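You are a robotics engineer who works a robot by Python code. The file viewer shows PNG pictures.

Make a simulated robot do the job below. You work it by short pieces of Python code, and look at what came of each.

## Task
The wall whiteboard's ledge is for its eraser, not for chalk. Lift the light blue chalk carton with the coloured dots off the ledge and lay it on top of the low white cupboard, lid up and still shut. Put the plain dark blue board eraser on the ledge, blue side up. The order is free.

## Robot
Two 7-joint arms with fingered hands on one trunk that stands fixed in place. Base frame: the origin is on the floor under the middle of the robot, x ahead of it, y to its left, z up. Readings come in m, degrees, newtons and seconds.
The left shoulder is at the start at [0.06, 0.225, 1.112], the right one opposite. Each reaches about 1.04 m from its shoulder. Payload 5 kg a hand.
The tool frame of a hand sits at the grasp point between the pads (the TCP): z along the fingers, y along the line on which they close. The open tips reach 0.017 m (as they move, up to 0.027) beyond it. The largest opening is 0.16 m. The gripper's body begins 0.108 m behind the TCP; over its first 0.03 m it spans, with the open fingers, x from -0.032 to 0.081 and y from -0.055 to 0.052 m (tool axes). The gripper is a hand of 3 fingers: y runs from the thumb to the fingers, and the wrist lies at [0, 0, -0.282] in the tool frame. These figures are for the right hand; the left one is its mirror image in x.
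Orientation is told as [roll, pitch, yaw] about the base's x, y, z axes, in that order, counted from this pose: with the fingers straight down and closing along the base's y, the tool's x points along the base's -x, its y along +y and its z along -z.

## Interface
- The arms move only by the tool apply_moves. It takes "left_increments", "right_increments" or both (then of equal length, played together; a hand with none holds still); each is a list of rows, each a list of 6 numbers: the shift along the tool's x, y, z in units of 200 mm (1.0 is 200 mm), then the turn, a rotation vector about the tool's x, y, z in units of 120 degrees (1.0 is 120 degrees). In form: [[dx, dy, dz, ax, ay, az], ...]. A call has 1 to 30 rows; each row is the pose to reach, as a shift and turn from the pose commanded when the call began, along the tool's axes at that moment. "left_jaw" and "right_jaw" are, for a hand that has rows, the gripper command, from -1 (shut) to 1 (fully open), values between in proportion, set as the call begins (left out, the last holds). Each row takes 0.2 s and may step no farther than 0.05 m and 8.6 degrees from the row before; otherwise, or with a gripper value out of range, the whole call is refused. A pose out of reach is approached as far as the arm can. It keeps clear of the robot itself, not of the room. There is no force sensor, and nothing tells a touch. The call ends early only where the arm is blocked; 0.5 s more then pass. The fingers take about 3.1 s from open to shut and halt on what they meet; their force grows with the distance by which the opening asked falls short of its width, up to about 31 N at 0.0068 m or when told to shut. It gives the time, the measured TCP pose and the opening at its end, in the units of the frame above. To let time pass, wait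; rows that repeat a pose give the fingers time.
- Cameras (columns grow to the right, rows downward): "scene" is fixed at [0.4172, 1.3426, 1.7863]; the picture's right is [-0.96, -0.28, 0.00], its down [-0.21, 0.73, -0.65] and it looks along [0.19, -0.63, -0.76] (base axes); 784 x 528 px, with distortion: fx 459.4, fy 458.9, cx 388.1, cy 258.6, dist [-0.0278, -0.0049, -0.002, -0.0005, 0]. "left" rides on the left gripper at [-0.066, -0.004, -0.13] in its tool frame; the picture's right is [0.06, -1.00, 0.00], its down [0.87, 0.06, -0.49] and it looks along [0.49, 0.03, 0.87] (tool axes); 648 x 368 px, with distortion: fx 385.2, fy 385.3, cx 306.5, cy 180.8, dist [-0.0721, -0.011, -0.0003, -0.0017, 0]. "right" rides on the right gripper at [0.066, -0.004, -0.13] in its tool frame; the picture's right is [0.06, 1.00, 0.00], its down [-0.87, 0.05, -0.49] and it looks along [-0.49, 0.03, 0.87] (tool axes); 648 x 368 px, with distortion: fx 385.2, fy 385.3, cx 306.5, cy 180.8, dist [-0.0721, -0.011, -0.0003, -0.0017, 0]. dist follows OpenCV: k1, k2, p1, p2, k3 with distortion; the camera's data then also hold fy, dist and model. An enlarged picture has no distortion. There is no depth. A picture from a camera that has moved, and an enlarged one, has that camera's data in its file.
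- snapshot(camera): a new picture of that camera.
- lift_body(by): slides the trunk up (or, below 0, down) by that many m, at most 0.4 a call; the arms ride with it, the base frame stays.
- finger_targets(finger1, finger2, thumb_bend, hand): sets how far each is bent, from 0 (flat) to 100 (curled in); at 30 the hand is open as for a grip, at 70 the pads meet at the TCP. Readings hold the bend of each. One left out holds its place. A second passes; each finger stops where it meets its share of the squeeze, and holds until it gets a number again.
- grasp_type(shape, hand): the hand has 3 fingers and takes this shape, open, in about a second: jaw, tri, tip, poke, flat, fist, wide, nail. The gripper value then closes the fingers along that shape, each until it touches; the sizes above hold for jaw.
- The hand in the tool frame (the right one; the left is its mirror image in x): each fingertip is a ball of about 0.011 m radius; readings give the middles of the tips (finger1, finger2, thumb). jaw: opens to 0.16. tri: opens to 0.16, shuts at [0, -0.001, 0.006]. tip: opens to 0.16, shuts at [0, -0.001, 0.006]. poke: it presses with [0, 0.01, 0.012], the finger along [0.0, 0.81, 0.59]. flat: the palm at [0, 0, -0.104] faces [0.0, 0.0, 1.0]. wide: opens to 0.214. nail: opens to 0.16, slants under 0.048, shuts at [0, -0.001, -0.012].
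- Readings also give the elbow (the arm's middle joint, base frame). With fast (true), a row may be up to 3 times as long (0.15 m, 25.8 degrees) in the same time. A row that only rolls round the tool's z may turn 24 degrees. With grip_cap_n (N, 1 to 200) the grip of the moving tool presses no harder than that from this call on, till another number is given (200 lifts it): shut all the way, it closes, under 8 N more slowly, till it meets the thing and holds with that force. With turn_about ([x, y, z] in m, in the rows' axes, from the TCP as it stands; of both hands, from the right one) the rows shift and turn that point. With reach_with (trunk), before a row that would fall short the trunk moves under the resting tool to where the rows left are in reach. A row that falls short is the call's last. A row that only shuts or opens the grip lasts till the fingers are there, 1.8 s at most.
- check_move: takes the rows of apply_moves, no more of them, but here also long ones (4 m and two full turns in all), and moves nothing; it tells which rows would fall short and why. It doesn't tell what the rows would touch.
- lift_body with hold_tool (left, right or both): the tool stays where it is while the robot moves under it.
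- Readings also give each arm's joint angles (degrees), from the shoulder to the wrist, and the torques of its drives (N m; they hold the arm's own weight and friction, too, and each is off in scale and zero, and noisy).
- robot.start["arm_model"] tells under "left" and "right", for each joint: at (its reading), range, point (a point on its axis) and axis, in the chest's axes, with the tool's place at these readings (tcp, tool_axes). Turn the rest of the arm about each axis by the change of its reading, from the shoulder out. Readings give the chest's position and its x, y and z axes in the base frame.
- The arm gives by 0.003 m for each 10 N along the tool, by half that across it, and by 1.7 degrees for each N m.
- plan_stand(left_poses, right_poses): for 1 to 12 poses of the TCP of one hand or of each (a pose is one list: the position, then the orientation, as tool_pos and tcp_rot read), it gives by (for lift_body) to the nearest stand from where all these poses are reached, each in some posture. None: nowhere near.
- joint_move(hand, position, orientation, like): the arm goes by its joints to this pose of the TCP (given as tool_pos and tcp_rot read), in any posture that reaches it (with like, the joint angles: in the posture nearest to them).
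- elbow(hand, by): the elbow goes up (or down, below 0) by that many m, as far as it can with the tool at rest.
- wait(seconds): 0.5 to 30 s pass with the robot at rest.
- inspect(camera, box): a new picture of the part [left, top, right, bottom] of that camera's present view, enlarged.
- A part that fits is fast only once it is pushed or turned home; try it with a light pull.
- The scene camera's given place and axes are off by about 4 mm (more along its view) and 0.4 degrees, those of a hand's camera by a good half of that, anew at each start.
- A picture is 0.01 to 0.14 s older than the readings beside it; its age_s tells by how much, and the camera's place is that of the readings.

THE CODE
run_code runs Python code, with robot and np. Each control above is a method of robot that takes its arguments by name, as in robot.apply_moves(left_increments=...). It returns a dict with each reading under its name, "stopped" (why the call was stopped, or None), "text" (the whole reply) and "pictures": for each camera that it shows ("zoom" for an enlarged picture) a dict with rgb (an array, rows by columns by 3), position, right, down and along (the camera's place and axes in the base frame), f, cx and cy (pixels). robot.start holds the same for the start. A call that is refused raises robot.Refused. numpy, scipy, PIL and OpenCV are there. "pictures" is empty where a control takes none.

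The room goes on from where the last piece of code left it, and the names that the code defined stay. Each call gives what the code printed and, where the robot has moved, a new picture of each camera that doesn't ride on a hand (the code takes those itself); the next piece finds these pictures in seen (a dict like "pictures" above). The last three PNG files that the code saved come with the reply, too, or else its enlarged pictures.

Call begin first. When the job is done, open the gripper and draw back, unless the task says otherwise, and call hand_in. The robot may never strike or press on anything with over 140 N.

Request:
begin()

```text
The code runs in /workdir/runs/start0.
t: 0.0
left_tool_pos: [0.4253, 0.5191, 1.0077]
left_tcp_rot: [0.0, 0.1, 0.0]
left_finger_gap: 0.1598
left_shape: jaw
left_bend: [30.0, 30.0, 30.0]
left_fingertips: [[-0.0156, 0.0904, 0.0057], [0.0145, 0.0914, 0.0061], [-0.0003, -0.092, 0.0058]]
left_joint angles: [23.4, 7.5, -7.9, 109.6, -37.1, 63.3, 52.2]
left_joint torques: [-2.1, -12.87, 4.21, -6.33, -0.11, 0.11, 0.04]
left_elbow: [0.1404, 0.4005, 1.4655]
right_tool_pos: [0.5819, 0.0101, 1.0598]
right_tcp_rot: [0.0, 0.0, -0.1]
right_finger_gap: 0.16
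right_shape: jaw
right_bend: [30.0, 30.0, 30.0]
right_fingertips: [[0.0149, 0.0899, 0.0073], [-0.0154, 0.0892, 0.0074], [0.0008, -0.092, 0.0054]]
right_joint angles: [-29.1, 39.0, 1.2, 83.1, -42.9, 82.3, -74.8]
right_joint torques: [-8.21, -20.23, 3.83, -9.28, 0.18, -0.19, -0.17]
right_elbow: [0.3038, -0.1925, 1.4314]
trunk travel left (down, up): [-0.5, 0.09]
chest position: [0.0002, -0.0, 1.1115]
chest axes: [[1.0, -0.0004, -0.0001], [0.0004, 1.0, -0.0001], [0.0001, 0.0001, 1.0]]
at 0 s; pictures: scene
```

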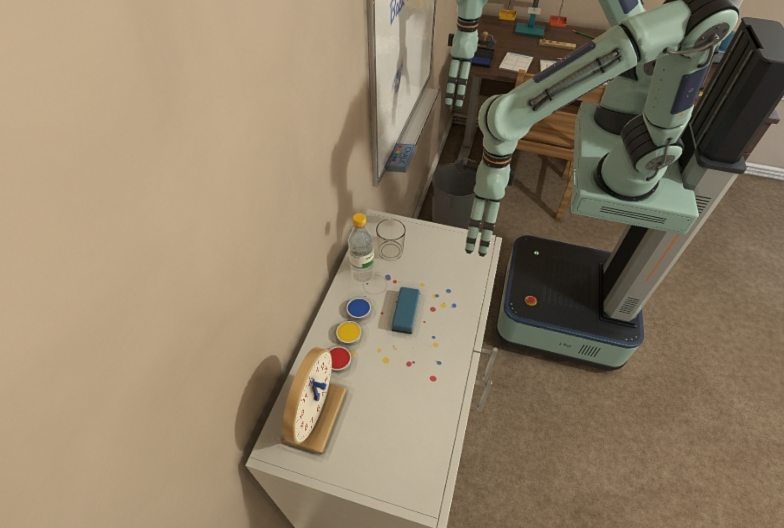

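```python
from PIL import Image
import json
print({k:v for k,v in robot.start.items() if k not in('pictures','text')})
def save(p,name,scale=1):
    im=Image.fromarray(p['rgb'])
    if scale!=1: im=im.resize((im.width*scale,im.height*scale),Image.LANCZOS)
    im.save(name)
P={}
P['l0']=robot.snapshot(camera='left')['pictures']['left']
P['r0']=robot.snapshot(camera='right')['pictures']['right']
P['z1']=robot.inspect(camera='scene',box=[350,70,480,200])['pictures']['zoom']
save(P['l0'],'l0.png',2);save(P['r0'],'r0.png',2);save(P['z1'],'z1.png')
print({k:v for k,v in P['z1'].items() if k!='rgb'},P['z1']['rgb'].shape)
print({k:v for k,v in P['l0'].items() if k!='rgb'})
```

```text
{'stopped': None, 't': 0.0, 'left_tool_pos': [0.4253, 0.5191, 1.0077], 'left_tcp_rot': [0.0, 0.1, 0.0], 'left_finger_gap': 0.1598, 'left_shape': 'jaw', 'left_bend': [30.0, 30.0, 30.0], 'left_fingertips': [[-0.0156, 0.0904, 0.0057], [0.0145, 0.0914, 0.0061], [-0.0003, -0.092, 0.0058]], 'left_joint angles': [23.4, 7.5, -7.9, 109.6, -37.1, 63.3, 52.2], 'left_joint torques': [-2.1, -12.87, 4.21, -6.33, -0.11, 0.11, 0.04], 'left_elbow': [0.1404, 0.4005, 1.4655], 'right_tool_pos': [0.5819, 0.0101, 1.0598], 'right_tcp_rot': [0.0, 0.0, -0.1], 'right_finger_gap': 0.16, 'right_shape': 'jaw', 'right_bend': [30.0, 30.0, 30.0], 'right_fingertips': [[0.0149, 0.0899, 0.0073], [-0.0154, 0.0892, 0.0074], [0.0008, -0.092, 0.0054]], 'right_joint angles': [-29.1, 39.0, 1.2, 83.1, -42.9, 82.3, -74.8], 'right_joint torques': [-8.21, -20.23, 3.83, -9.28, 0.18, -0.19, -0.17], 'right_elbow': [0.3038, -0.1925, 1.4314], 'trunk travel left (down, up)': [-0.5, 0.09], 'chest position': [0.0002, -0.0, 1.1115], 'chest axes': [[1.0, -0.0004, -0.0001], [0.0004, 1.0, -0.0001], [0.0001, 0.0001, 1.0]], 'arm_model': {'left': {'at': [23.42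, 7.49, -7.89, 109.56, -37.1, 63.32, 52.21], 'range': [[-129.0, 129.0], [-84.0, 118.0], [-147.0, 147.0], [2.0, 147.0], [-164.0, 164.0], [-164.0, 164.0], [-172.0, 172.0]], 'point': [[0.0599, 0.1661, -0.1603], [0.0599, 0.2247, 0.0001], [0.0743, 0.2715, 0.1102], [0.1409, 0.3979, 0.3555], [0.242, 0.4501, 0.3188], [0.424, 0.5187, 0.1778], [0.424, 0.5187, 0.1078]], 'axis': [[-0.0001, 0.3428, 0.9394], [-0.3974, 0.862, -0.3146], [-0.1195, -0.3885, -0.9137], [-0.5186, 0.8092, -0.2763], [-0.7578, -0.2853, 0.5869], [-0.5303, 0.6845, 0.5002], [0.0, -0.0001, 1.0]], 'slides': [False, False, False, False, False, False, False], 'tcp': [0.424, 0.5187, -0.104], 'tool_axes': [[-1.0, 0.0004, 0.0], [0.0004, 1.0, 0.0001], [0.0, 0.0001, -1.0]]}, 'right': {'at': [-29.07, 38.96, 1.25, 83.06, -42.92, 82.29, -74.76], 'range': [[-129.0, 129.0], [-84.0, 118.0], [-147.0, 147.0], [2.0, 147.0], [-164.0, 164.0], [-164.0, 164.0], [-172.0, 172.0]], 'point': [[0.0599, -0.1664, -0.1604], [0.0599, -0.225, 0.0001], [0.1261, -0.2225, 0.1007], [0.3067, -0.194, 0.3179], [0.4073, -0.1297, 0.3127], [0.5828, 0.0112, 0.2286], [0.5829, 0.0113, 0.1586]], 'axis': [[0.0001, 0.343, -0.9393], [-0.4859, 0.821, 0.2998], [0.5495, 0.0202, 0.8353], [-0.5005, 0.8084, 0.3097], [0.7305, 0.5864, -0.3501], [-0.226, 0.836, -0.5], [0.0006, 0.0004, -1.0]], 'slides': [False, False, False, False, False, False, False], 'tcp': [0.583, 0.0114, -0.0531], 'tool_axes': [[-1.0, 0.0015, -0.0006], [0.0015, 1.0, 0.0004], [0.0006, 0.0004, -1.0]]}}}
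{'position': array([0.4172, 1.3426, 1.7863]), 'right': array([-0.9589, -0.2838,  0.    ]), 'down': array([-0.2148,  0.7256, -0.6537]), 'along': array([ 0.1855, -0.6268, -0.7567]), 'f': 1850.0, 'cx': 282.8, 'cy': 762.9, 'age_s': 0.094} (527, 784, 3)
{'position': array([0.4899, 0.5158, 1.1388]), 'right': array([-6.37e-02, -9.98e-01,  5.00e-04]), 'down': array([-0.8685,  0.0558,  0.4925]), 'along': array([-0.4915,  0.031 , -0.8703]), 'f': 385.2, 'cx': 306.5, 'cy': 180.8, 'fy': 385.3, 'dist': array([-0.0721, -0.011 , -0.0003, -0.0017,  0.    ]), 'model': 'radial', 'age_s': 0.018}
at 0 s; pictures: l0.png, r0.png, z1.png
```

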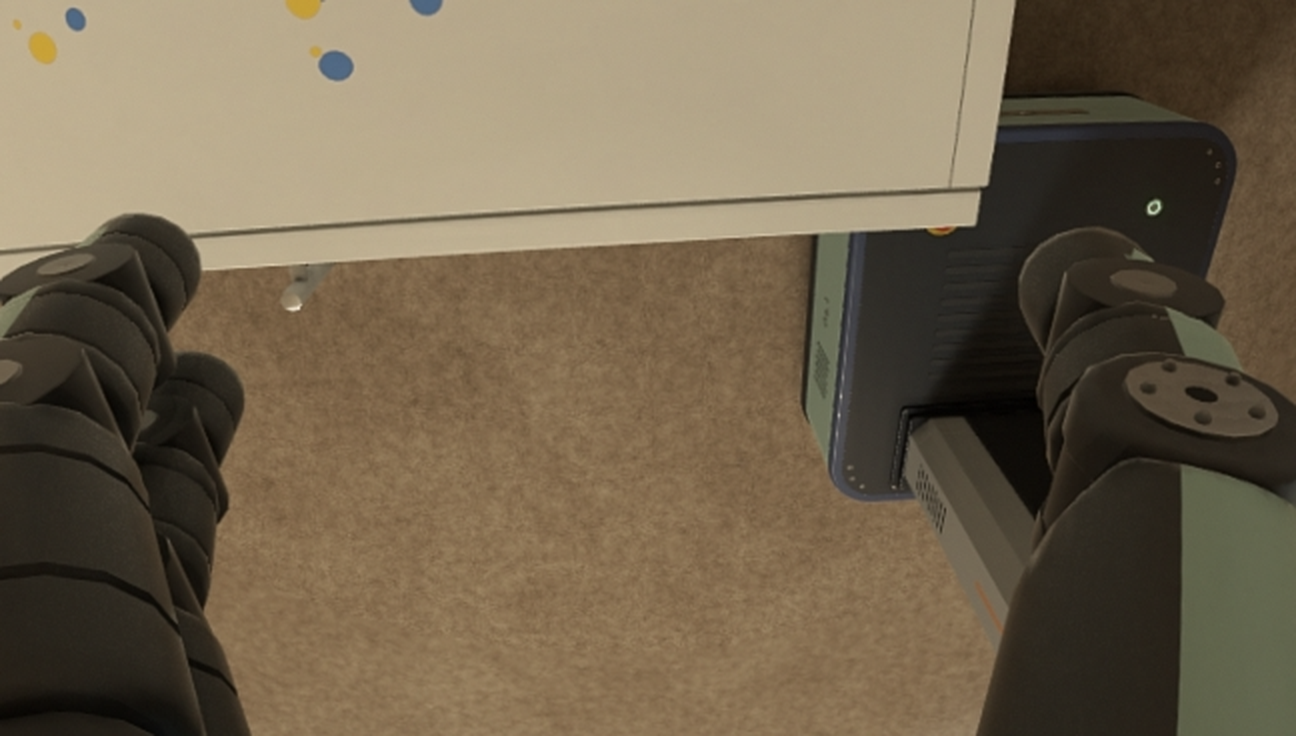

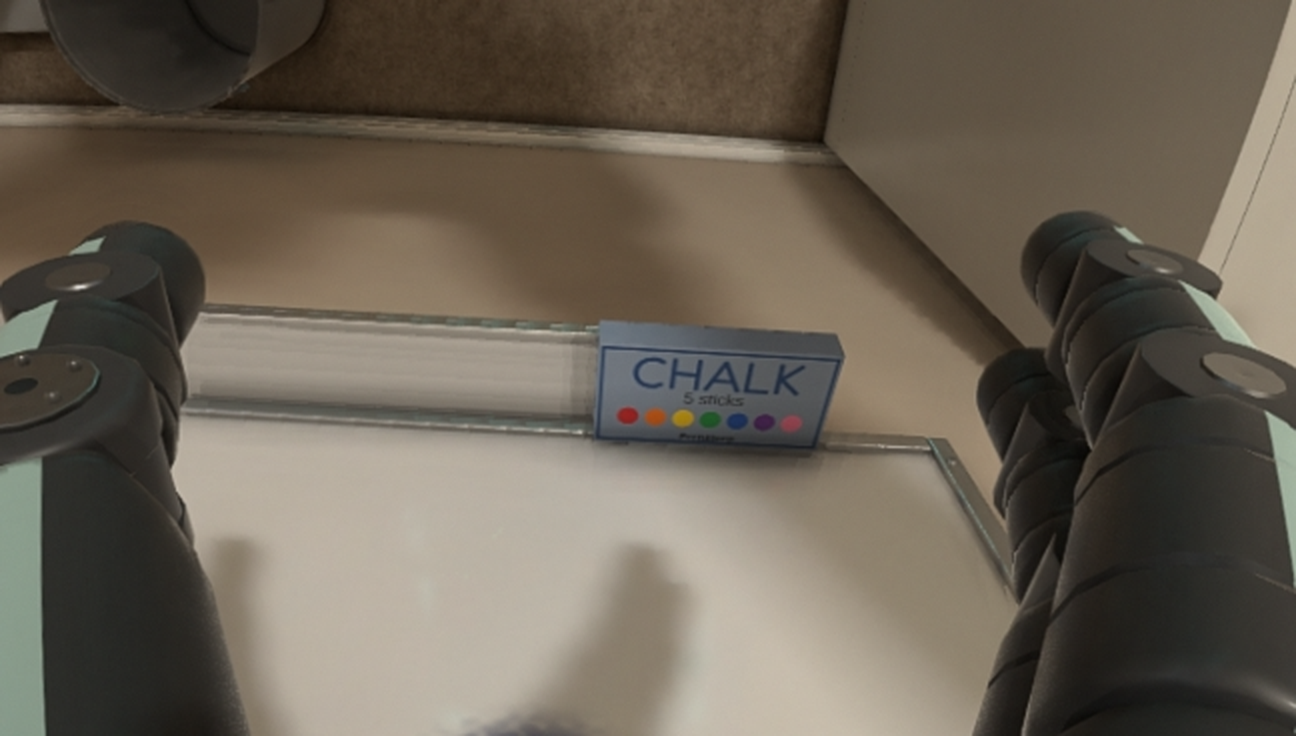

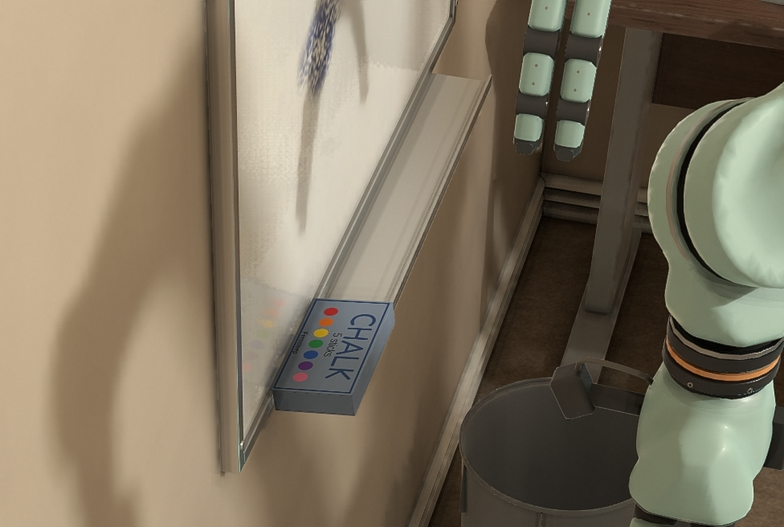

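```python
import cv2
from scipy.spatial.transform import Rotation as Rot
def ray(p,u,v):
    if 'dist' in p and p.get('dist') is not None:
        K=np.array([[p['f'],0,p['cx']],[0,p.get('fy',p['f']),p['cy']],[0,0,1]])
        x,y=cv2.undistortPoints(np.array([[[u,v]]],float),K,np.array(p['dist'],float))[0,0]
    else:
        x=(u-p['cx'])/p['f'];y=(v-p['cy'])/p['f']
    d=np.array(p['right'])*x+np.array(p['down'])*y+np.array(p['along'])
    return np.array(p['position']),d/np.linalg.norm(d)
def proj(p,X):
    X=np.array(X,float)-p['position']
    c=np.array([X@p['right'],X@p['down'],X@p['along']])
    if 'dist' in p and p.get('dist') is not None:
        K=np.array([[p['f'],0,p['cx']],[0,p.get('fy',p['f']),p['cy']],[0,0,1]])
        return cv2.projectPoints(c[None],np.zeros(3),np.zeros(3),K,np.array(p['dist'],float))[0][0,0]
    return np.array([p['cx']+p['f']*c[0]/c[2],p['cy']+p['f']*c[1]/c[2]])
def tri(*obs):
    A=np.zeros((3,3));b=np.zeros(3);rs=[]
    for p,u,v in obs:
        o,d=ray(p,u,v);M=np.eye(3)-np.outer(d,d);A+=M;b+=M@o;rs.append((o,M))
    X=np.linalg.solve(A,b)
    return X.round(4),[round(float(np.linalg.norm(M@(X-o))),4) for o,M in rs]
def onz(p,u,v,z,ax=2):
    o,d=ray(p,u,v);return (o+d*(z-o[ax])/d[ax]).round(4)
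P['z2']=robot.inspect(camera='scene',box=[368,130,434,186])['pictures']['zoom']
P['z3']=robot.inspect(camera='scene',box=[330,200,480,350])['pictures']['zoom']
P['z4']=robot.inspect(camera='right',box=[270,140,490,260])['pictures']['zoom']
for k in('z2','z3','z4'): save(P[k],k+'.png');print(P[k]['rgb'].shape)
```

```text
(527, 784, 3)
(527, 784, 3)
(372, 648, 3)
at 0 s; pictures: z2.png, z3.png, z4.png
```

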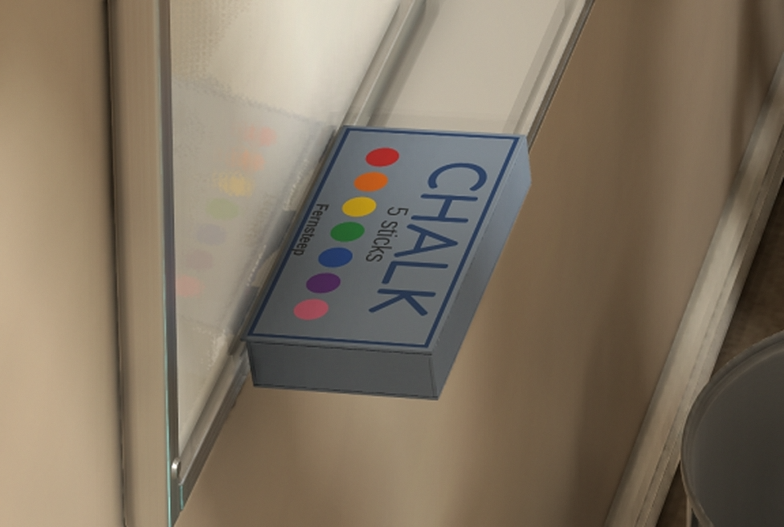

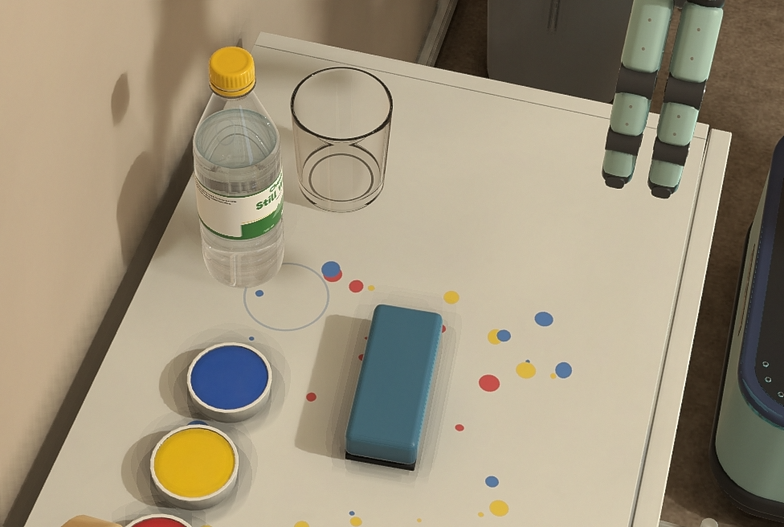

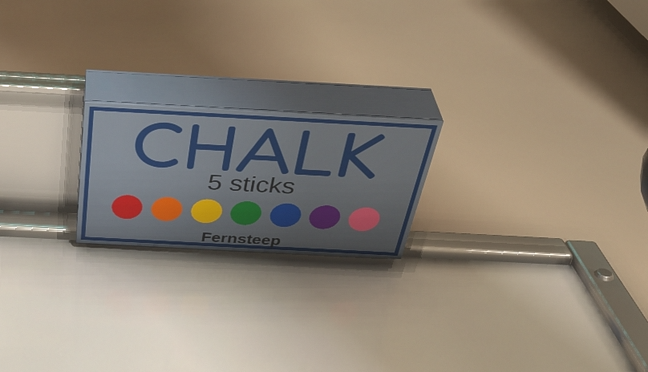

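```python
a,b=P['z2'],P['z4']
pairs={'red':((382,157),(127,207)),'yellow':((359,206),(206,211)),'blue':((335,257),(285,215)),'pink':((311,309),(364,219)),
'front-right top':((526,137),(84,102)),'front-left top':((431,353),(442,121)),'back-left top':((245,340),(402,258)),'back-right top':((342,126),(77,245)),
'front-left bot':((439,400),(431,90)),'front-right bot':((531,184),(87,70))}
for k,(u,v) in pairs.items(): print(k,tri((a,*u),(b,*v)))
print('ledge far end')
```

```text
red (array([0.7608, 0.0319, 0.8207]), [0.001, 0.001])
yellow (array([0.7609, 0.0634, 0.8206]), [0.001, 0.001])
blue (array([0.7611, 0.095 , 0.8202]), [0.001, 0.001])
pink (array([0.7611, 0.1268, 0.82  ]), [0.0009, 0.0009])
front-right top (array([0.7108, 0.0125, 0.8271]), [0.0003, 0.0003])
front-left top (array([0.7114, 0.1462, 0.8261]), [0.0005, 0.0005])
back-left top (array([0.7805, 0.1467, 0.8171]), [0.0004, 0.0004])
back-right top (array([0.782 , 0.0131, 0.8179]), [0.0006, 0.0006])
front-left bot (array([0.7081, 0.1465, 0.8064]), [0.0001, 0.0001])
front-right bot (array([0.7077, 0.0132, 0.807 ]), [0.0004, 0.0004])
ledge far end
at 0 s; pictures: none, as the robot has not moved
```

```python
a,b=P['z3'],P['l0']
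for k,(u,v) in {'blue':((563,370),(336,65)),'blue2':((492,481),(75,19)),'yel':((499,508),(42,47)),'corner':((709,124),(988,185))}.items():
    print(k,tri((a,*u),(b,v[0]/2-.25,v[1]/2-.25)))
R0=np.diag([-1.,1,-1])
def Rm(rpy): return Rot.from_euler('xyz',rpy,degrees=True).as_matrix()@R0
def rpy_of(R): return Rot.from_matrix(R@R0).as_euler('xyz',degrees=True)
S=dict(robot.start)
def upd(r):
    for k,v in r.items():
        if k not in('pictures','text'): S[k]=v
    return r
def pose(h): return np.array(S[h+'_tool_pos'],float),Rm(S[h+'_tcp_rot'])
def rows_to(h,wps,step=0.03,ang=6,start=None):
    p0,Rr=start if start is not None else pose(h)
    rows=[];pa,Ra=p0,Rr
    for pb,Rb in wps:
        pb=np.array(pb,float);Rb=Rm(Rb) if np.ndim(Rb)==1 else Rb
        rv=Rot.from_matrix(Ra.T@Rb).as_rotvec()
        n=max(1,int(np.ceil(max(np.linalg.norm(pb-pa)/step,np.degrees(np.linalg.norm(rv))/ang))))
        for i in range(1,n+1):
            p=pa+(pb-pa)*i/n;R=Ra@Rot.from_rotvec(rv*i/n).as_matrix()
            rows.append(list(Rr.T@(p-p0)/0.2)+list(np.degrees(Rot.from_matrix(Rr.T@R).as_rotvec())/120))
        pa,Ra=pb,Rb
    return [[float(x) for x in r] for r in rows]
def show(h):
    print(h,'t',S['t'],'pos',S[h+'_tool_pos'],'rot',S[h+'_tcp_rot'],'gap',S[h+'_finger_gap'],'q',S[h+'_joint angles'],'elbow',S[h+'_elbow'],'stopped',S.get('stopped'))
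def move(h,wps,step=0.03,ang=6,**kw):
    rows=rows_to(h,wps,step,ang)
    assert len(rows)<=30,len(rows)
    r=upd(robot.apply_moves(**{h+'_increments':rows},**kw));show(h);return r
def check(h,wps,step=0.045,ang=8):
    rows=rows_to(h,wps,step,ang)
    if len(rows)>30: rows=rows_to(h,wps,step*3,ang*3)
    r=robot.check_move(**{h+'_increments':rows});print(r['text']);return r
def snap(c,name,scale=2):
    P[name]=robot.snapshot(camera=c)['pictures'][c];save(P[name],name+'.png',scale);return P[name]
def zoom(c,box,name):
    P[name]=robot.inspect(camera=c,box=[int(x) for x in box])['pictures']['zoom'];save(P[name],name+'.png');return P[name]
zoom('scene',[370,275,445,345],'z5');zoom('scene',[230,180,520,528],'z6');zoom('scene',[390,60,470,150],'z7')
```

```text
blue (array([0.4491, 0.6343, 0.8025]), [0.0009, 0.0009])
blue2 (array([0.4788, 0.7423, 0.8031]), [0.001, 0.001])
yel (array([0.4694, 0.7619, 0.8028]), [0.0012, 0.0012])
corner (array([0.3798, 0.3511, 0.8022]), [0.0014, 0.0014])
at 0 s; pictures: z5.png, z6.png, z7.png
```

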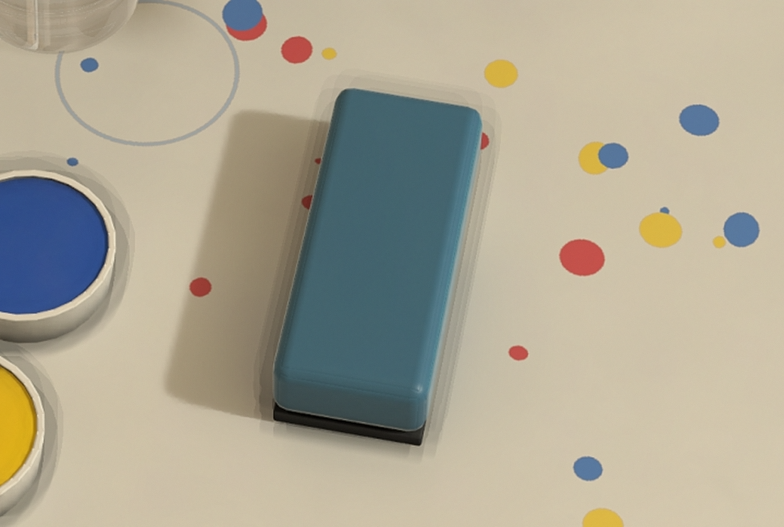

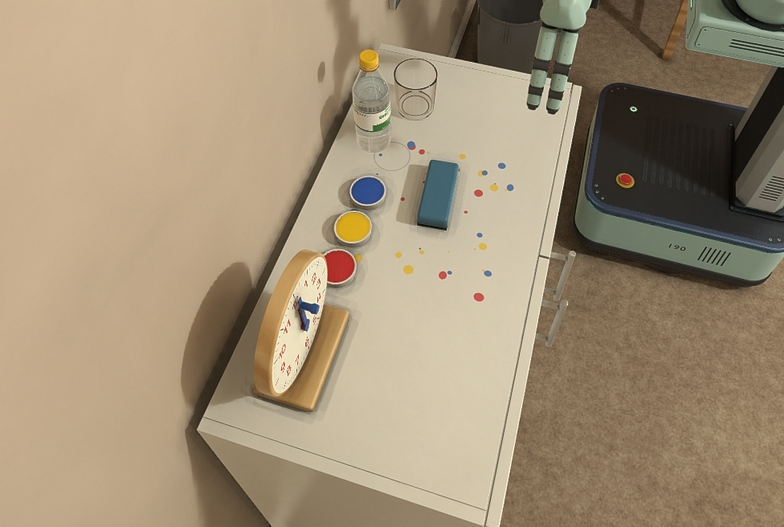

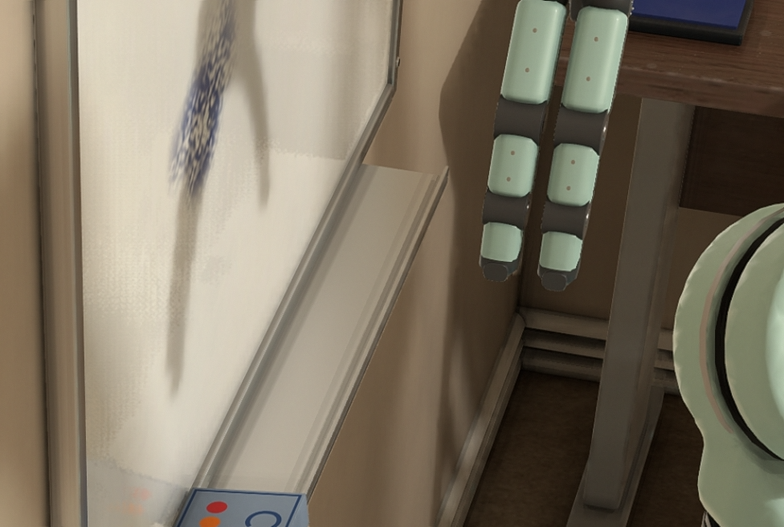

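```python
zt=0.8025
a=P['z5']
print('eraser felt bottom',onz(a,274,420,zt),onz(a,422,445,zt))
for z in (0.83,0.835): print(z,[onz(a,*q,z) for q in [(340,88),(482,108),(425,392),(277,368)]])
a=P['z6']
for k,q in {'c1':(381,45),'c2':(574,85),'c3':(485,526),'c4':(197,431),'glass':(416,105),'bottle':(374,140),'blue':(368,197),'yel':(353,233),'red':(339,272),'clock1':(350,312),'clock2':(313,412)}.items(): print(k,onz(a,*q,zt))
print('glass top',[onz(a,416,74,z) for z in(0.88,0.9,0.92)],'cap',[onz(a,370,57,z) for z in(1.0,1.02,1.04)])
a=P['z7']
print('ledge far',onz(a,446,167,0.806),onz(a,362,164,0.80),onz(a,310,490,0.806))
print('board corner',onz(P['z1'],241,470,0.783,0),onz(P['z7'],394,85,0.783,0))
for poses in ([[0.745,0.08,0.812,0,-25,0],[0.48,0.45,0.815,0,-25,0]],[[0.57,0.68,0.82,0,-25,0]]):
    print(robot.plan_stand(right_poses=poses)['text'])
for poses in ([[0.745,0.08,0.812,0,25,180],[0.48,0.45,0.815,0,25,180],[0.57,0.68,0.82,0,25,180],[0.745,-0.05,0.812,0,25,180]],):
    print(robot.plan_stand(left_poses=poses)['text'])
```

```text
eraser felt bottom [0.5817 0.7539 0.8025] [0.5321 0.7492 0.8025]
0.83 [array([0.5925, 0.6346, 0.83  ]), array([0.543, 0.629, 0.83 ]), array([0.533 , 0.7462, 0.83  ]), array([0.5817, 0.7511, 0.83  ])]
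0.835 [array([0.5916, 0.6383, 0.835 ]), array([0.5423, 0.6327, 0.835 ]), array([0.5324, 0.7493, 0.835 ]), array([0.5808, 0.7541, 0.835 ])]
c1 [0.7765 0.3546 0.8025]
c2 [0.3744 0.3556 0.8025]
c3 [0.3784 1.1502 0.8025]
c4 [0.7784 1.1511 0.8025]
glass [0.6593 0.4953 0.8025]
bottle [0.7094 0.6005 0.8025]
blue [0.6791 0.7232 0.8025]
yel [0.6797 0.7981 0.8025]
red [0.6769 0.8718 0.8025]
clock1 [0.6373 0.9303 0.8025]
clock2 [0.6364 1.0831 0.8025]
glass top [array([0.6618, 0.4882, 0.88  ]), array([0.6564, 0.507 , 0.9   ]), array([0.651 , 0.5259, 0.92  ])] cap [array([0.7127, 0.5853, 1.    ]), array([0.7052, 0.6045, 1.02  ]), array([0.6977, 0.6238, 1.04  ])]
ledge far [ 0.7186 -0.4288  0.806 ] [ 0.7795 -0.4266  0.8   ] [ 0.7162 -0.0227  0.806 ]
board corner [0.783  0.2274 0.7956] [ 0.783  -0.5438  0.8011]
by: None
by: None
by: None
at 0 s; pictures: scene
```

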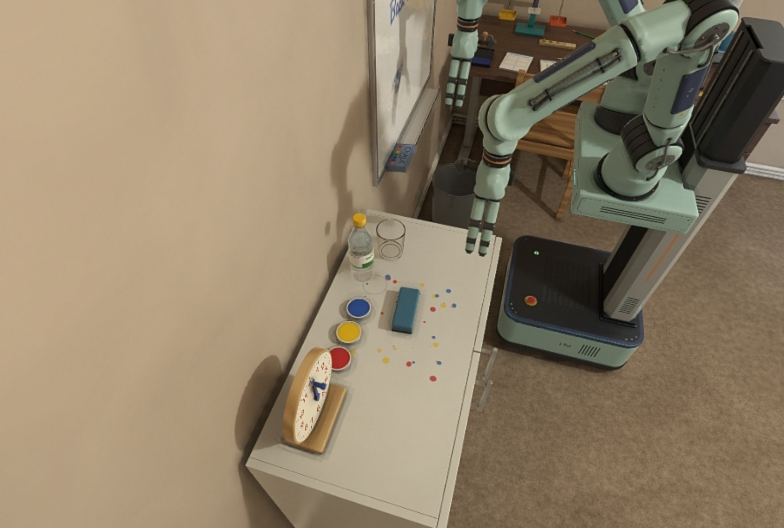

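```python
from scipy.optimize import least_squares
AM=robot.start['arm_model']
def fk(h,q,full=False,chest=None):
    m=AM[h];R=np.eye(3);t=np.zeros(3);pts=[]
    for i in range(7):
        ax=np.array(m['axis'][i]);ax=ax/np.linalg.norm(ax);pt=np.array(m['point'][i])
        pts.append(R@pt+t)
        Ri=Rot.from_rotvec(ax*np.radians(q[i]-m['at'][i])).as_matrix()
        t=t+R@(pt-Ri@pt);R=R@Ri
    c=np.array(S['chest position'] if chest is None else chest)
    p=R@np.array(m['tcp'])+t+c;Rt=R@np.array(m['tool_axes']).T
    return (p,Rt,np.array(pts)+c) if full else (p,Rt)
def ik(h,p,R,q0,chest=None,w=2e-4):
    R=Rm(R) if np.ndim(R)==1 else R
    lo,hi=np.array(AM[h]['range']).T;q0=np.clip(q0,lo+1.01,hi-1.01)
    def f(q):
        a,b=fk(h,q,chest=chest)
        return np.r_[a-p,0.3*Rot.from_matrix(b@R.T).as_rotvec(),w*np.radians(q-q0)]
    s=least_squares(f,q0,bounds=(lo+1,hi-1));return s.x.round(1),round(float(np.linalg.norm(s.fun[:6])),4)
print(fk('left',S['left_joint angles']))
for pos in ([0.745,0.08,0.812],[0.48,0.45,0.815],[0.56,0.69,0.82],[0.745,-0.05,0.812]):
  for o in ([0,25,180],[0,0,180],[0,-25,0],[0,-45,0]):
    q0=np.array(S['left_joint angles']); 
    if o[2]==180:q0[6]=-128
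    print(pos,o,robot.plan_stand(left_poses=[pos+o])['text'],ik('left',np.array(pos),o,q0))
for pos in ([0.745,0.08,0.812],[0.46,0.45,0.815]):
  for o in ([0,-25,0],[0,-25,45],[0,-25,90],[0,-20,20]):
    print(pos,o,robot.plan_stand(right_poses=[pos+o])['text'],ik('right',np.array(pos),o,np.array(S['right_joint angles'])))
```

```text
(array([0.42408635, 0.51844482, 1.00724629]), array([[-9.99999311e-01,  1.16539225e-03, -4.24538222e-04],
       [ 1.16544552e-03,  9.99999398e-01, -1.25276561e-04],
       [ 4.24351966e-04, -1.25771251e-04, -9.99999907e-01]]))
[0.745, 0.08, 0.812] [0, 25, 180] by: -0.4 (array([-30.9,  61. , -28.4,  91. ,  -9.9,  14.7, -72.1]), 0.0)
[0.745, 0.08, 0.812] [0, 0, 180] by: 0.0 (array([-13.5,  68.8,  -6.2,  57.3, -35.3,  69.3, -89. ]), 0.0)
[0.745, 0.08, 0.812] [0, -25, 0] by: -0.2 (array([-30.9,  61. , -28.4,  91. , -10. ,  14.7, 108. ]), 0.0)
[0.745, 0.08, 0.812] [0, -45, 0] by: -0.5 (array([-29.7,  60.5, -23.1, 106.3,  34.8, -28.7,  84.6]), 0.0)
[0.48, 0.45, 0.815] [0, 25, 180] by: 0.0 (array([  31.1,   24.8,   -6.7,  132.5,  -15.3,  -10.7, -109.7]), 0.0)
[0.48, 0.45, 0.815] [0, 0, 180] by: 0.0 (array([  18.4,   30.6,  -11.2,  114.3,  -34.3,   33.1, -104.1]), 0.0)
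[0.48, 0.45, 0.815] [0, -25, 0] by: 0.0 (array([ 31.1,  24.8,  -6.7, 132.5, -15.4, -10.7,  70.4]), 0.0)
[0.48, 0.45, 0.815] [0, -45, 0] by: 0.0 (array([ 54.8,  30.3,   7.7, 140.7, -19.3, -44.7,  76.2]), 0.0)
[0.56, 0.69, 0.82] [0, 25, 180] by: 0.0 (array([  61.2,   38.8,   17.5,   86.9,  -15.8,   28.7, -145.5]), 0.0)
[0.56, 0.69, 0.82] [0, 0, 180] by: 0.0 (array([  39.4,   47.7,   -4. ,   63.6,  -32.3,   65.7, -142.9]), 0.0)
[0.56, 0.69, 0.82] [0, -25, 0] by: 0.0 (array([ 61.3,  38.8,  17.6,  86.9, -15.8,  28.7,  34.6]), 0.0)
[0.56, 0.69, 0.82] [0, -45, 0] by: 0.0 (array([ 91. ,  49.5,  51.5,  96.6, -28.4,  10.6,  38.1]), 0.0)
[0.745, -0.05, 0.812] [0, 25, 180] by: None (array([-39.3,  68.9, -26.6,  79.6, -18.5,  24.8, -58. ]), 0.0)
[0.745, -0.05, 0.812] [0, 0, 180] by: None (array([-22.1,  80.6,  -6.2,  38.8, -36.7,  81.1, -86.6]), 0.0)
[0.745, -0.05, 0.812] [0, -25, 0] by: None (array([-39.2,  68.9, -26.6,  79.6, -18.6,  24.8, 122.1]), 0.0)
[0.745, -0.05, 0.812] [0, -45, 0] by: 0.0 (array([-52.8,  75.1, -39.7,  95.4,  36.4, -11.8,  99.1]), 0.0)
[0.745, 0.08, 0.812] [0, -25, 0] by: 0.0 (array([-32.5,  68.5, -11.6,  75.8, -48.5,  32.8, -39. ]), 0.0)
[0.745, 0.08, 0.812] [0, -25, 45] by: 0.0 (array([ -9.4,  65.9,  14.2,  76.6, -51.3,  32.2, -96.1]), 0.0)
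[0.745, 0.08, 0.812] [0, -25, 90] by: 0.0 (array([  -0.4,   77.3,   31.3,   52.9,  -49.2,   65.1, -170.9]), 0.0)
[0.745, 0.08, 0.812] [0, -20, 20] by: 0.0 (array([-21.2,  67.2,   1.8,  72.8, -49.2,  38.1, -69.2]), 0.0)
[0.46, 0.45, 0.815] [0, -25, 0] by: None (array([-67.3,  91.9,  -4.7,  42.4, -49.8,  67.9, -26.2]), 0.0)
[0.46, 0.45, 0.815] [0, -25, 45] by: 0.0 (array([-56.7,  79.7,   5.5,  67.6, -52.1,  36.8, -53.7]), 0.0)
[0.46, 0.45, 0.815] [0, -25, 90] by: 0.0 (array([ -38.3,   83.5,   26.8,   62.6,  -50.7,   44.1, -118.6]), 0.0)
[0.46, 0.45, 0.815] [0, -20, 20] by: -0.1 (array([-61.7,  86.3,   1.5,  51.8, -48. ,  57.3, -43.4]), 0.0)
at 0 s; pictures: scene
```

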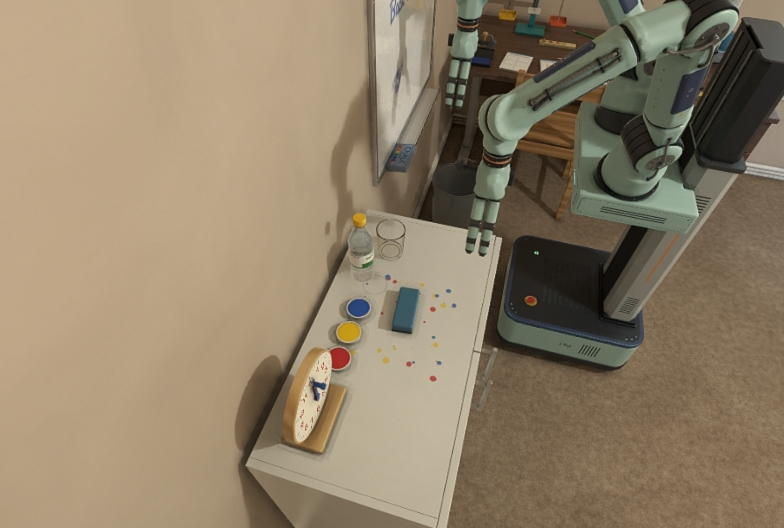

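```python
wps=[([0.60,0.06,0.87],[0,-45,0])]
check('right',wps)
```

```text
every row is in reach
right fingertips at the last pose, as now bent (base frame): [[0.596, 0.151, 0.853], [0.617, 0.151, 0.875], [0.605, -0.031, 0.865]]
at 0 s; pictures: scene
```

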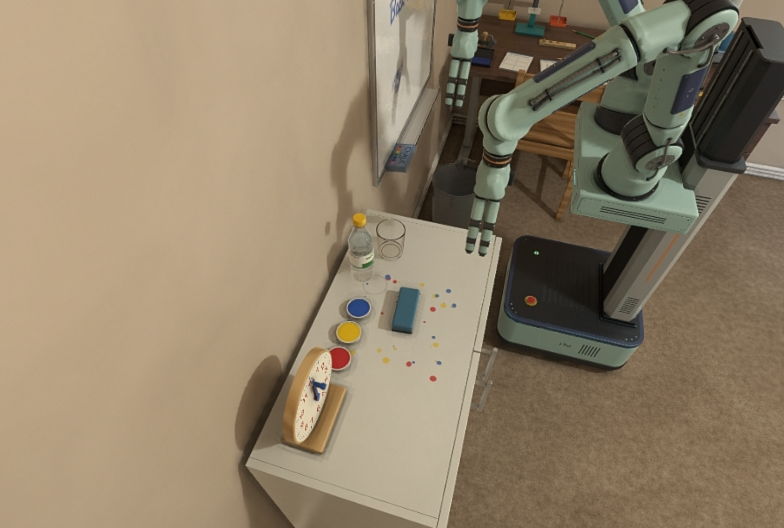

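```python
move('right',[([0.64,0.06,0.85],[0,-40,0])],step=0.02,ang=4)
p=snap('right','r1')
c=proj(p,[0.73,0.08,0.81]);print(c)
zoom('right',[c[0]-140,max(0,c[1]-80),c[0]+140,c[1]+80],'r1z')
```

```text
right t 3.1 pos [0.6406, 0.0611, 0.85] rot [0.3, -40.0, -0.2] gap 0.1601 q [-73.7, 76.5, -54.9, 111.0, -49.4, -13.6, 18.6] elbow [0.2013, 0.098, 1.3056] stopped None
[330.7287013  162.45204958]
at 3 s; pictures: scene, r1.png, r1z.png
```

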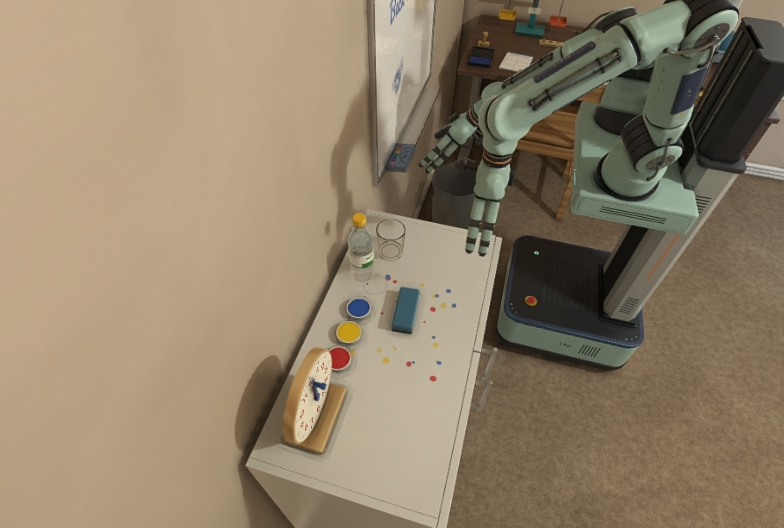

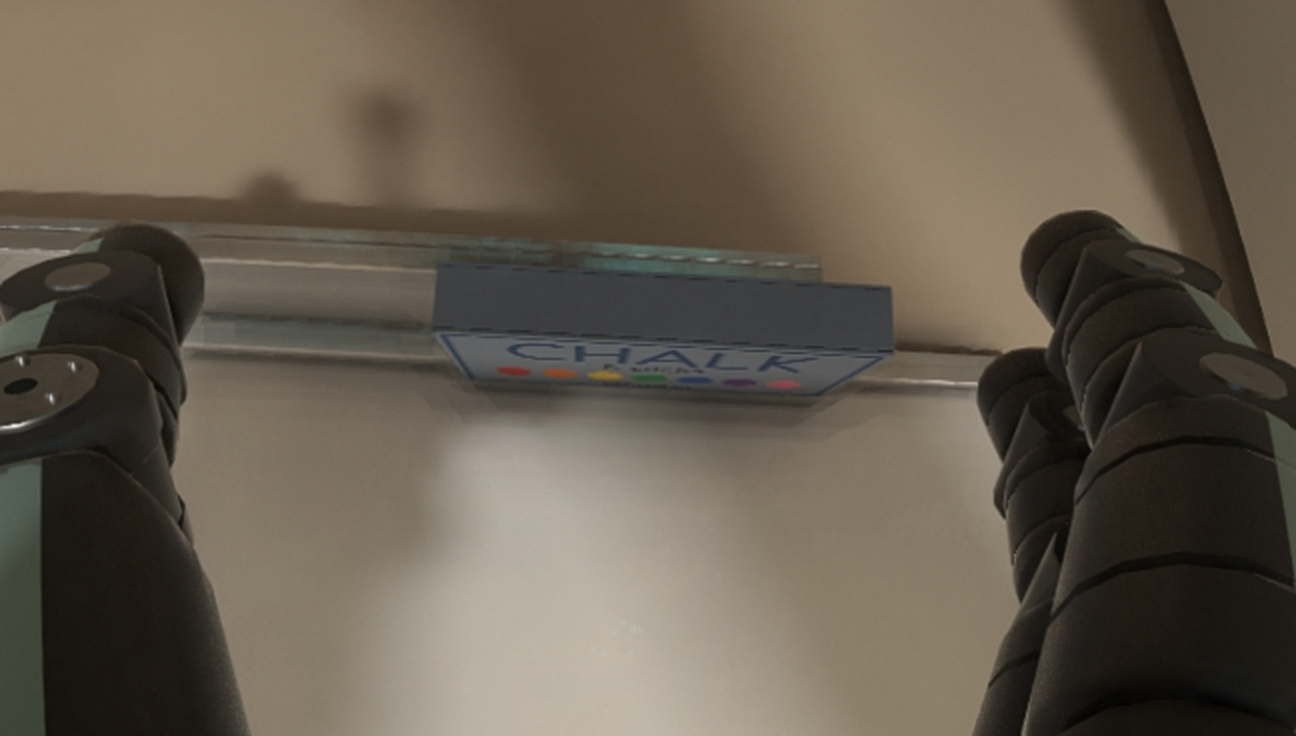

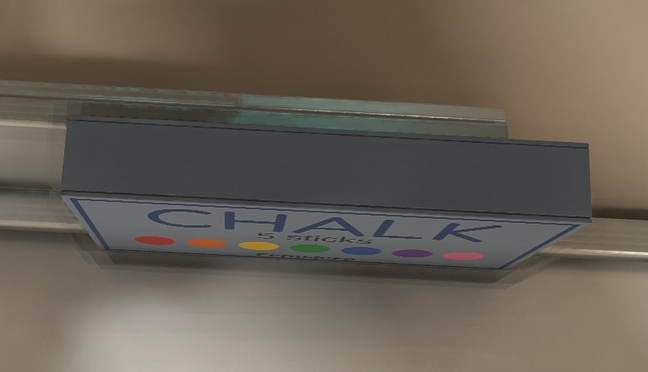

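```python
a,b,c=P['z2'],P['z4'],P['r1z']
T={'red':((382,157),(127,207),(155,241)),'pink':((311,309),(364,219),(463,256)),
'front-right top':((526,137),(84,102),(61,195)),'front-left top':((431,353),(442,121),(591,221)),'back-left top':((245,340),(402,258),(503,269)),'back-right top':((342,126),(77,245),(103,250)),
'front-left bot':((439,400),(431,90),(589,143)),'front-right bot':((531,184),(87,70),(67,117))}
for k,(u,v,w) in T.items(): print(k,tri((a,*u),(b,*v),(c,*w)),tri((b,*v),(c,*w)))
for x in(0.712,0.716,0.72): print('ledge end bottom',onz(c,505,108,x,0),'lip top',onz(c,30,124,x,0),'bottom',onz(c,30,80,x,0))
# lip top in r0
print([onz(P['z4'],30,72,z) for z in (0.796,0.80,0.806)],[onz(P['z4'],30,87,z) for z in (0.796,0.80,0.806)])
print('floor/frame',[onz(P['z4'],30,212,z) for z in (0.796,0.80)],[onz(c,30,186,z) for z in (0.796,0.80)])
print('frame/board',[onz(P['z4'],30,237,z) for z in (0.81,0.815)],[onz(c,30,228,z) for z in (0.81,0.815)])
```

```text
red (array([0.7612, 0.0316, 0.8187]), [0.0021, 0.0006, 0.0017]) (array([0.7624, 0.0321, 0.8165]), [0.0003, 0.0003])
pink (array([0.7613, 0.1266, 0.8184]), [0.0018, 0.0008, 0.0015]) (array([0.7624, 0.1275, 0.8165]), [0.0004, 0.0004])
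front-right top (array([0.7111, 0.0123, 0.8253]), [0.0015, 0.0004, 0.0016]) (array([0.7125, 0.0126, 0.8232]), [0.0, 0.0])
front-left top (array([0.7114, 0.1461, 0.8248]), [0.0013, 0.0005, 0.0013]) (array([0.7124, 0.1472, 0.823 ]), [0.0002, 0.0002])
back-left top (array([0.7809, 0.1459, 0.8153]), [0.0012, 0.0013, 0.0015]) (array([0.7829, 0.1471, 0.8132]), [0.001, 0.001])
back-right top (array([0.7826, 0.0126, 0.8154]), [0.0021, 0.0007, 0.002]) (array([0.7848, 0.013 , 0.8126]), [0.0003, 0.0003])
front-left bot (array([0.7081, 0.1463, 0.8048]), [0.0012, 0.0009, 0.0015]) (array([0.7101, 0.1478, 0.802 ]), [0.0003, 0.0003])
front-right bot (array([0.7079, 0.0126, 0.8052]), [0.0014, 0.0007, 0.0013]) (array([0.7088, 0.0128, 0.8033]), [0.0005, 0.0005])
ledge end bottom [0.712  0.1266 0.792 ] lip top [0.712  0.0025 0.8041] bottom [0.712  0.0008 0.7913]
ledge end bottom [0.716  0.1279 0.7897] lip top [0.716  0.0014 0.8021] bottom [ 7.16e-01 -3.00e-04  7.89e-01]
ledge end bottom [0.72   0.1293 0.7875] lip top [7.200e-01 3.000e-04 8.001e-01] bottom [ 0.72   -0.0014  0.7868]
[array([ 0.7149, -0.009 ,  0.796 ]), array([ 0.7129, -0.0088,  0.8   ]), array([ 0.7099, -0.0086,  0.806 ])] [array([ 0.7215, -0.0088,  0.796 ]), array([ 0.7194, -0.0087,  0.8   ]), array([ 0.7163, -0.0084,  0.806 ])]
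floor/frame [array([ 0.7809, -0.0072,  0.796 ]), array([ 0.7783, -0.007 ,  0.8   ])] [array([ 0.7726, -0.011 ,  0.796 ]), array([ 0.763 , -0.0086,  0.8   ])]
frame/board [array([ 0.784 , -0.0063,  0.81  ]), array([ 0.7804, -0.0061,  0.815 ])] [array([ 0.7739, -0.0095,  0.81  ]), array([ 0.7602, -0.006 ,  0.815 ])]
at 3 s; pictures: none, as the robot has not moved
```

```python
p0,_=pose('left')
wps=[(p0,[0,0,-90]),(p0,[0,0,-180])]
check('left',wps)
move('left',wps,ang=8)
wps=[([0.50,0.70,0.97],[0,5,-180])]
check('left',wps)
move('left',wps,step=0.02)
p=snap('left','l1')
```

```text
every row is in reach
left fingertips at the last pose, as now bent (base frame): [[0.409, 0.428, 1.002], [0.439, 0.428, 1.002], [0.424, 0.611, 1.003]]
left t 8.2 pos [0.4237, 0.5202, 1.0075] rot [0.0, 0.2, 180.1] gap 0.1598 q [33.4, 7.2, 2.9, 109.8, -38.9, 63.6, -126.3] elbow [0.1346, 0.4027, 1.4662] stopped None
every row is in reach
left fingertips at the last pose, as now bent (base frame): [[0.486, 0.608, 0.963], [0.516, 0.608, 0.965], [0.501, 0.791, 0.965]]
left t 10.7 pos [0.4988, 0.699, 0.9711] rot [0.3, 4.6, -179.9] gap 0.1598 q [44.3, 28.1, 1.0, 74.8, -32.7, 71.0, -149.2] elbow [0.2169, 0.4871, 1.3761] stopped None
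at 11 s; pictures: scene, l1.png
```

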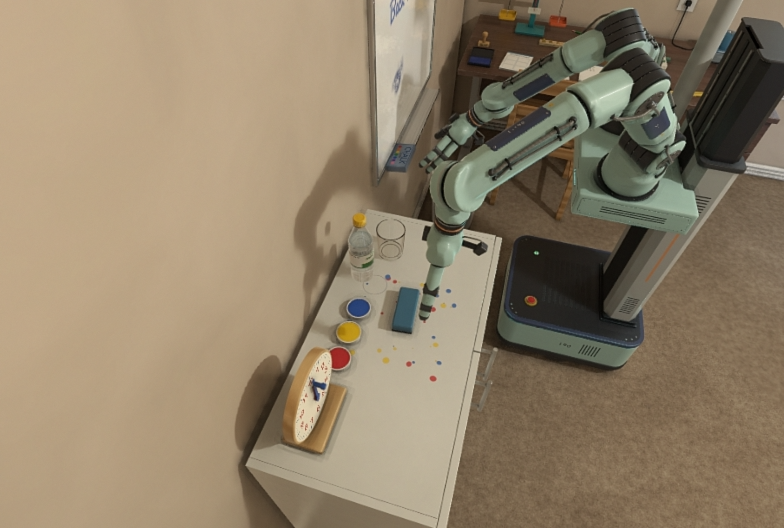

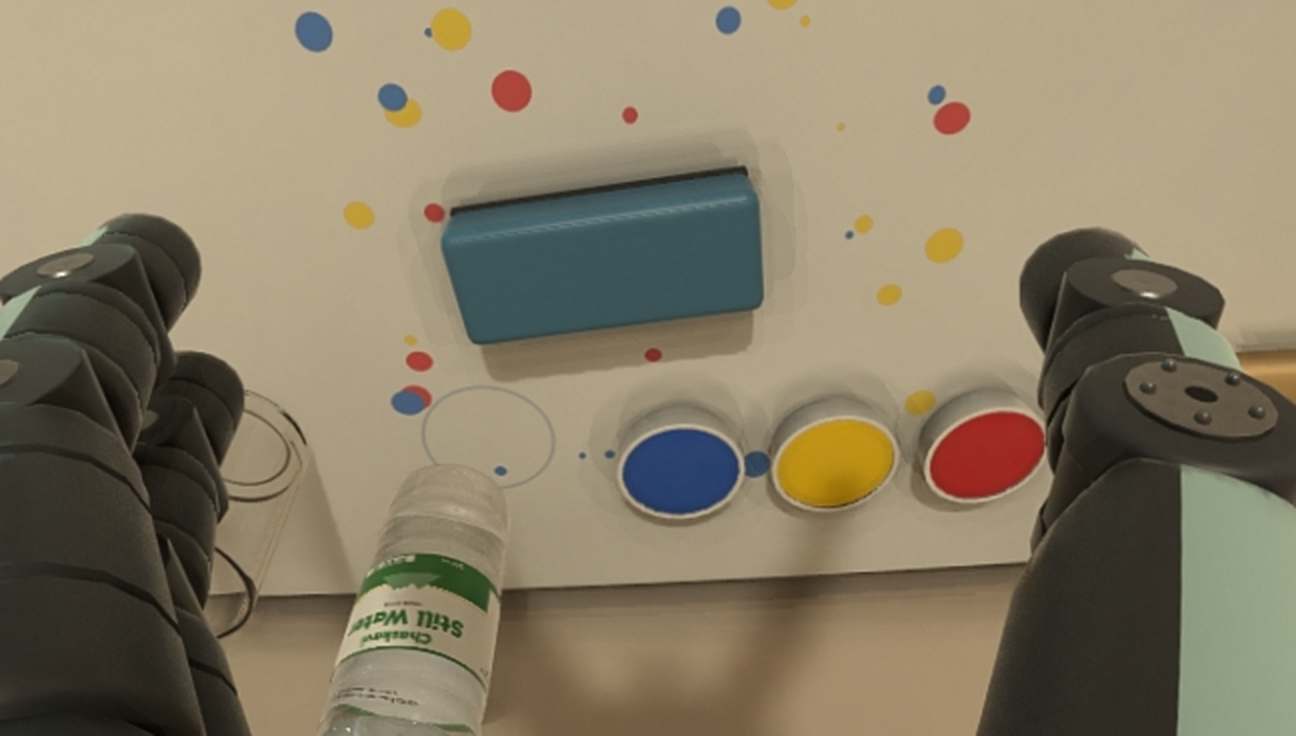

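```python
def h2(q): return (q[0]/2-.25,q[1]/2-.25)
a,b=P['z5'],P['l1']
for k,(u,v) in {'blue':((699,120),(313,31)),'red':((582,257),(511,90)),'red2':((518,353),(630,115)),'red3':((200,287),(653,355)),'blue2':((588,468),(728,20)),'y':((501,73),(359,215)),'felt':((422,445),(746,167))}.items():
    print(k,tri((a,*u),(b,*h2(v))))
print(tri((P['l0'],*h2((75,19))),(b,*h2((728,20)))))
print('felt front',onz(b,*h2((451,208)),0.801),onz(b,*h2((746,167)),0.801))
print('top',[onz(b,*h2(q),0.831) for q in [(441,243),(760,201),(764,308),(470,347)]])
wps=[([0.66,0.08,0.90],[0,-20,0]),([0.742,0.08,0.88],[0,-9,0]),([0.742,0.08,0.824],[0,-9,0])]
check('right',wps)
wps+= [([0.735,0.08,0.87],[0,-9,0]),([0.58,0.12,0.92],[0,-17,0]),([0.50,0.3,0.92],[0,-17,60]),([0.48,0.44,0.88],[0,-17,90]),([0.48,0.44,0.825],[0,-17,90])]
check('right',wps)
```

```text
blue (array([0.4705, 0.5924, 0.803 ]), [0.0008, 0.0008])
red (array([0.4974, 0.6613, 0.8025]), [0.0008, 0.0008])
red2 (array([0.5096, 0.7053, 0.8021]), [0.0006, 0.0006])
red3 (array([0.6205, 0.7099, 0.8011]), [0.0007, 0.0007])
blue2 (array([0.4771, 0.7423, 0.8025]), [0.0004, 0.0004])
y (array([0.5432, 0.5916, 0.802 ]), [0.0009, 0.0009])
felt (array([0.5319, 0.7499, 0.8036]), [0.0001, 0.0001])
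(array([0.4784, 0.7431, 0.8009]), [0.0015, 0.0015])
felt front [0.5425 0.6305 0.801 ] [0.5327 0.7503 0.801 ]
top [array([0.5441, 0.6317, 0.831 ]), array([0.5349, 0.7511, 0.831 ]), array([0.5803, 0.7545, 0.831 ]), array([0.5911, 0.6349, 0.831 ])]
every row is in reach
right fingertips at the last pose, as now bent (base frame): [[0.728, 0.17, 0.817], [0.757, 0.17, 0.822], [0.742, -0.012, 0.821]]
every row is in reach
right fingertips at the last pose, as now bent (base frame): [[0.39, 0.428, 0.815], [0.39, 0.457, 0.824], [0.572, 0.442, 0.821]]
at 11 s; pictures: scene
```

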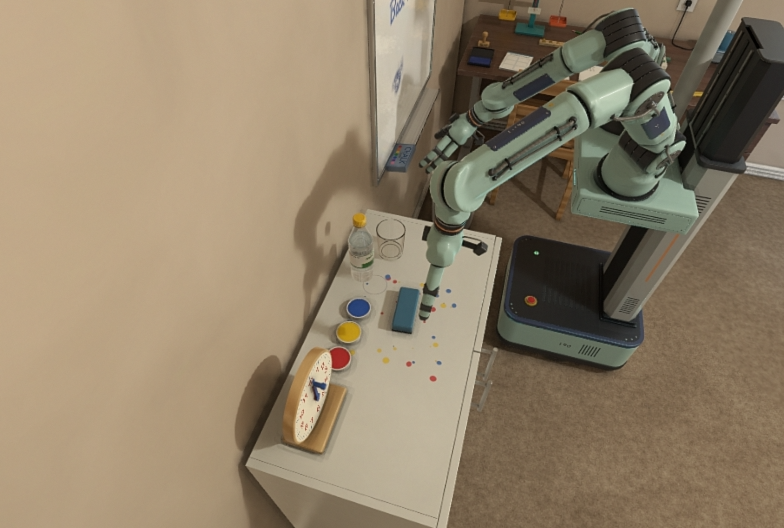

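```python
Z=[0.]*6
def jaw(h,v,n=4,**kw):
    r=upd(robot.apply_moves(**{h+'_increments':[Z]*n,h+'_jaw':v},**kw));print(h,'gap',S[h+'_finger_gap'],S[h+'_fingertips'],S[h+'_bend'],S.get('stopped'));return r
def tips(h):
    p,R=pose(h);return (np.array(S[h+'_fingertips'])@R.T+p).round(4)
move('right',[([0.64,0.08,0.90],[0,-9,0])],step=0.02,ang=4)
jaw('right',0.675)
zoom('scene',[400,80,480,170],'z8')
jaw('right',0.5)
jaw('right',1.0)
p=snap('right','r2')
```

```text
right t 12.9 pos [0.6392, 0.0798, 0.9016] rot [-0.3, -9.0, 0.2] gap 0.1601 q [-27.9, 55.7, 3.6, 82.4, -49.2, 57.8, -53.1] elbow [0.37, -0.1322, 1.3521] stopped None
right gap 0.1309 [[0.0148, 0.0775, 0.0055], [-0.0146, 0.0762, 0.006], [-0.0002, -0.0794, 0.0046]] [37.0, 37.0, 37.0] None
right gap 0.1181 [[0.0149, 0.0701, 0.0064], [-0.0146, 0.07, 0.0062], [-0.0002, -0.0716, 0.0056]] [40.0, 40.0, 40.0] None
right gap 0.1591 [[0.0153, 0.0899, 0.0064], [-0.0155, 0.0898, 0.0063], [0.001, -0.092, 0.0056]] [30.0, 30.0, 30.0] None
at 18 s; pictures: scene, z8.png, r2.png
```

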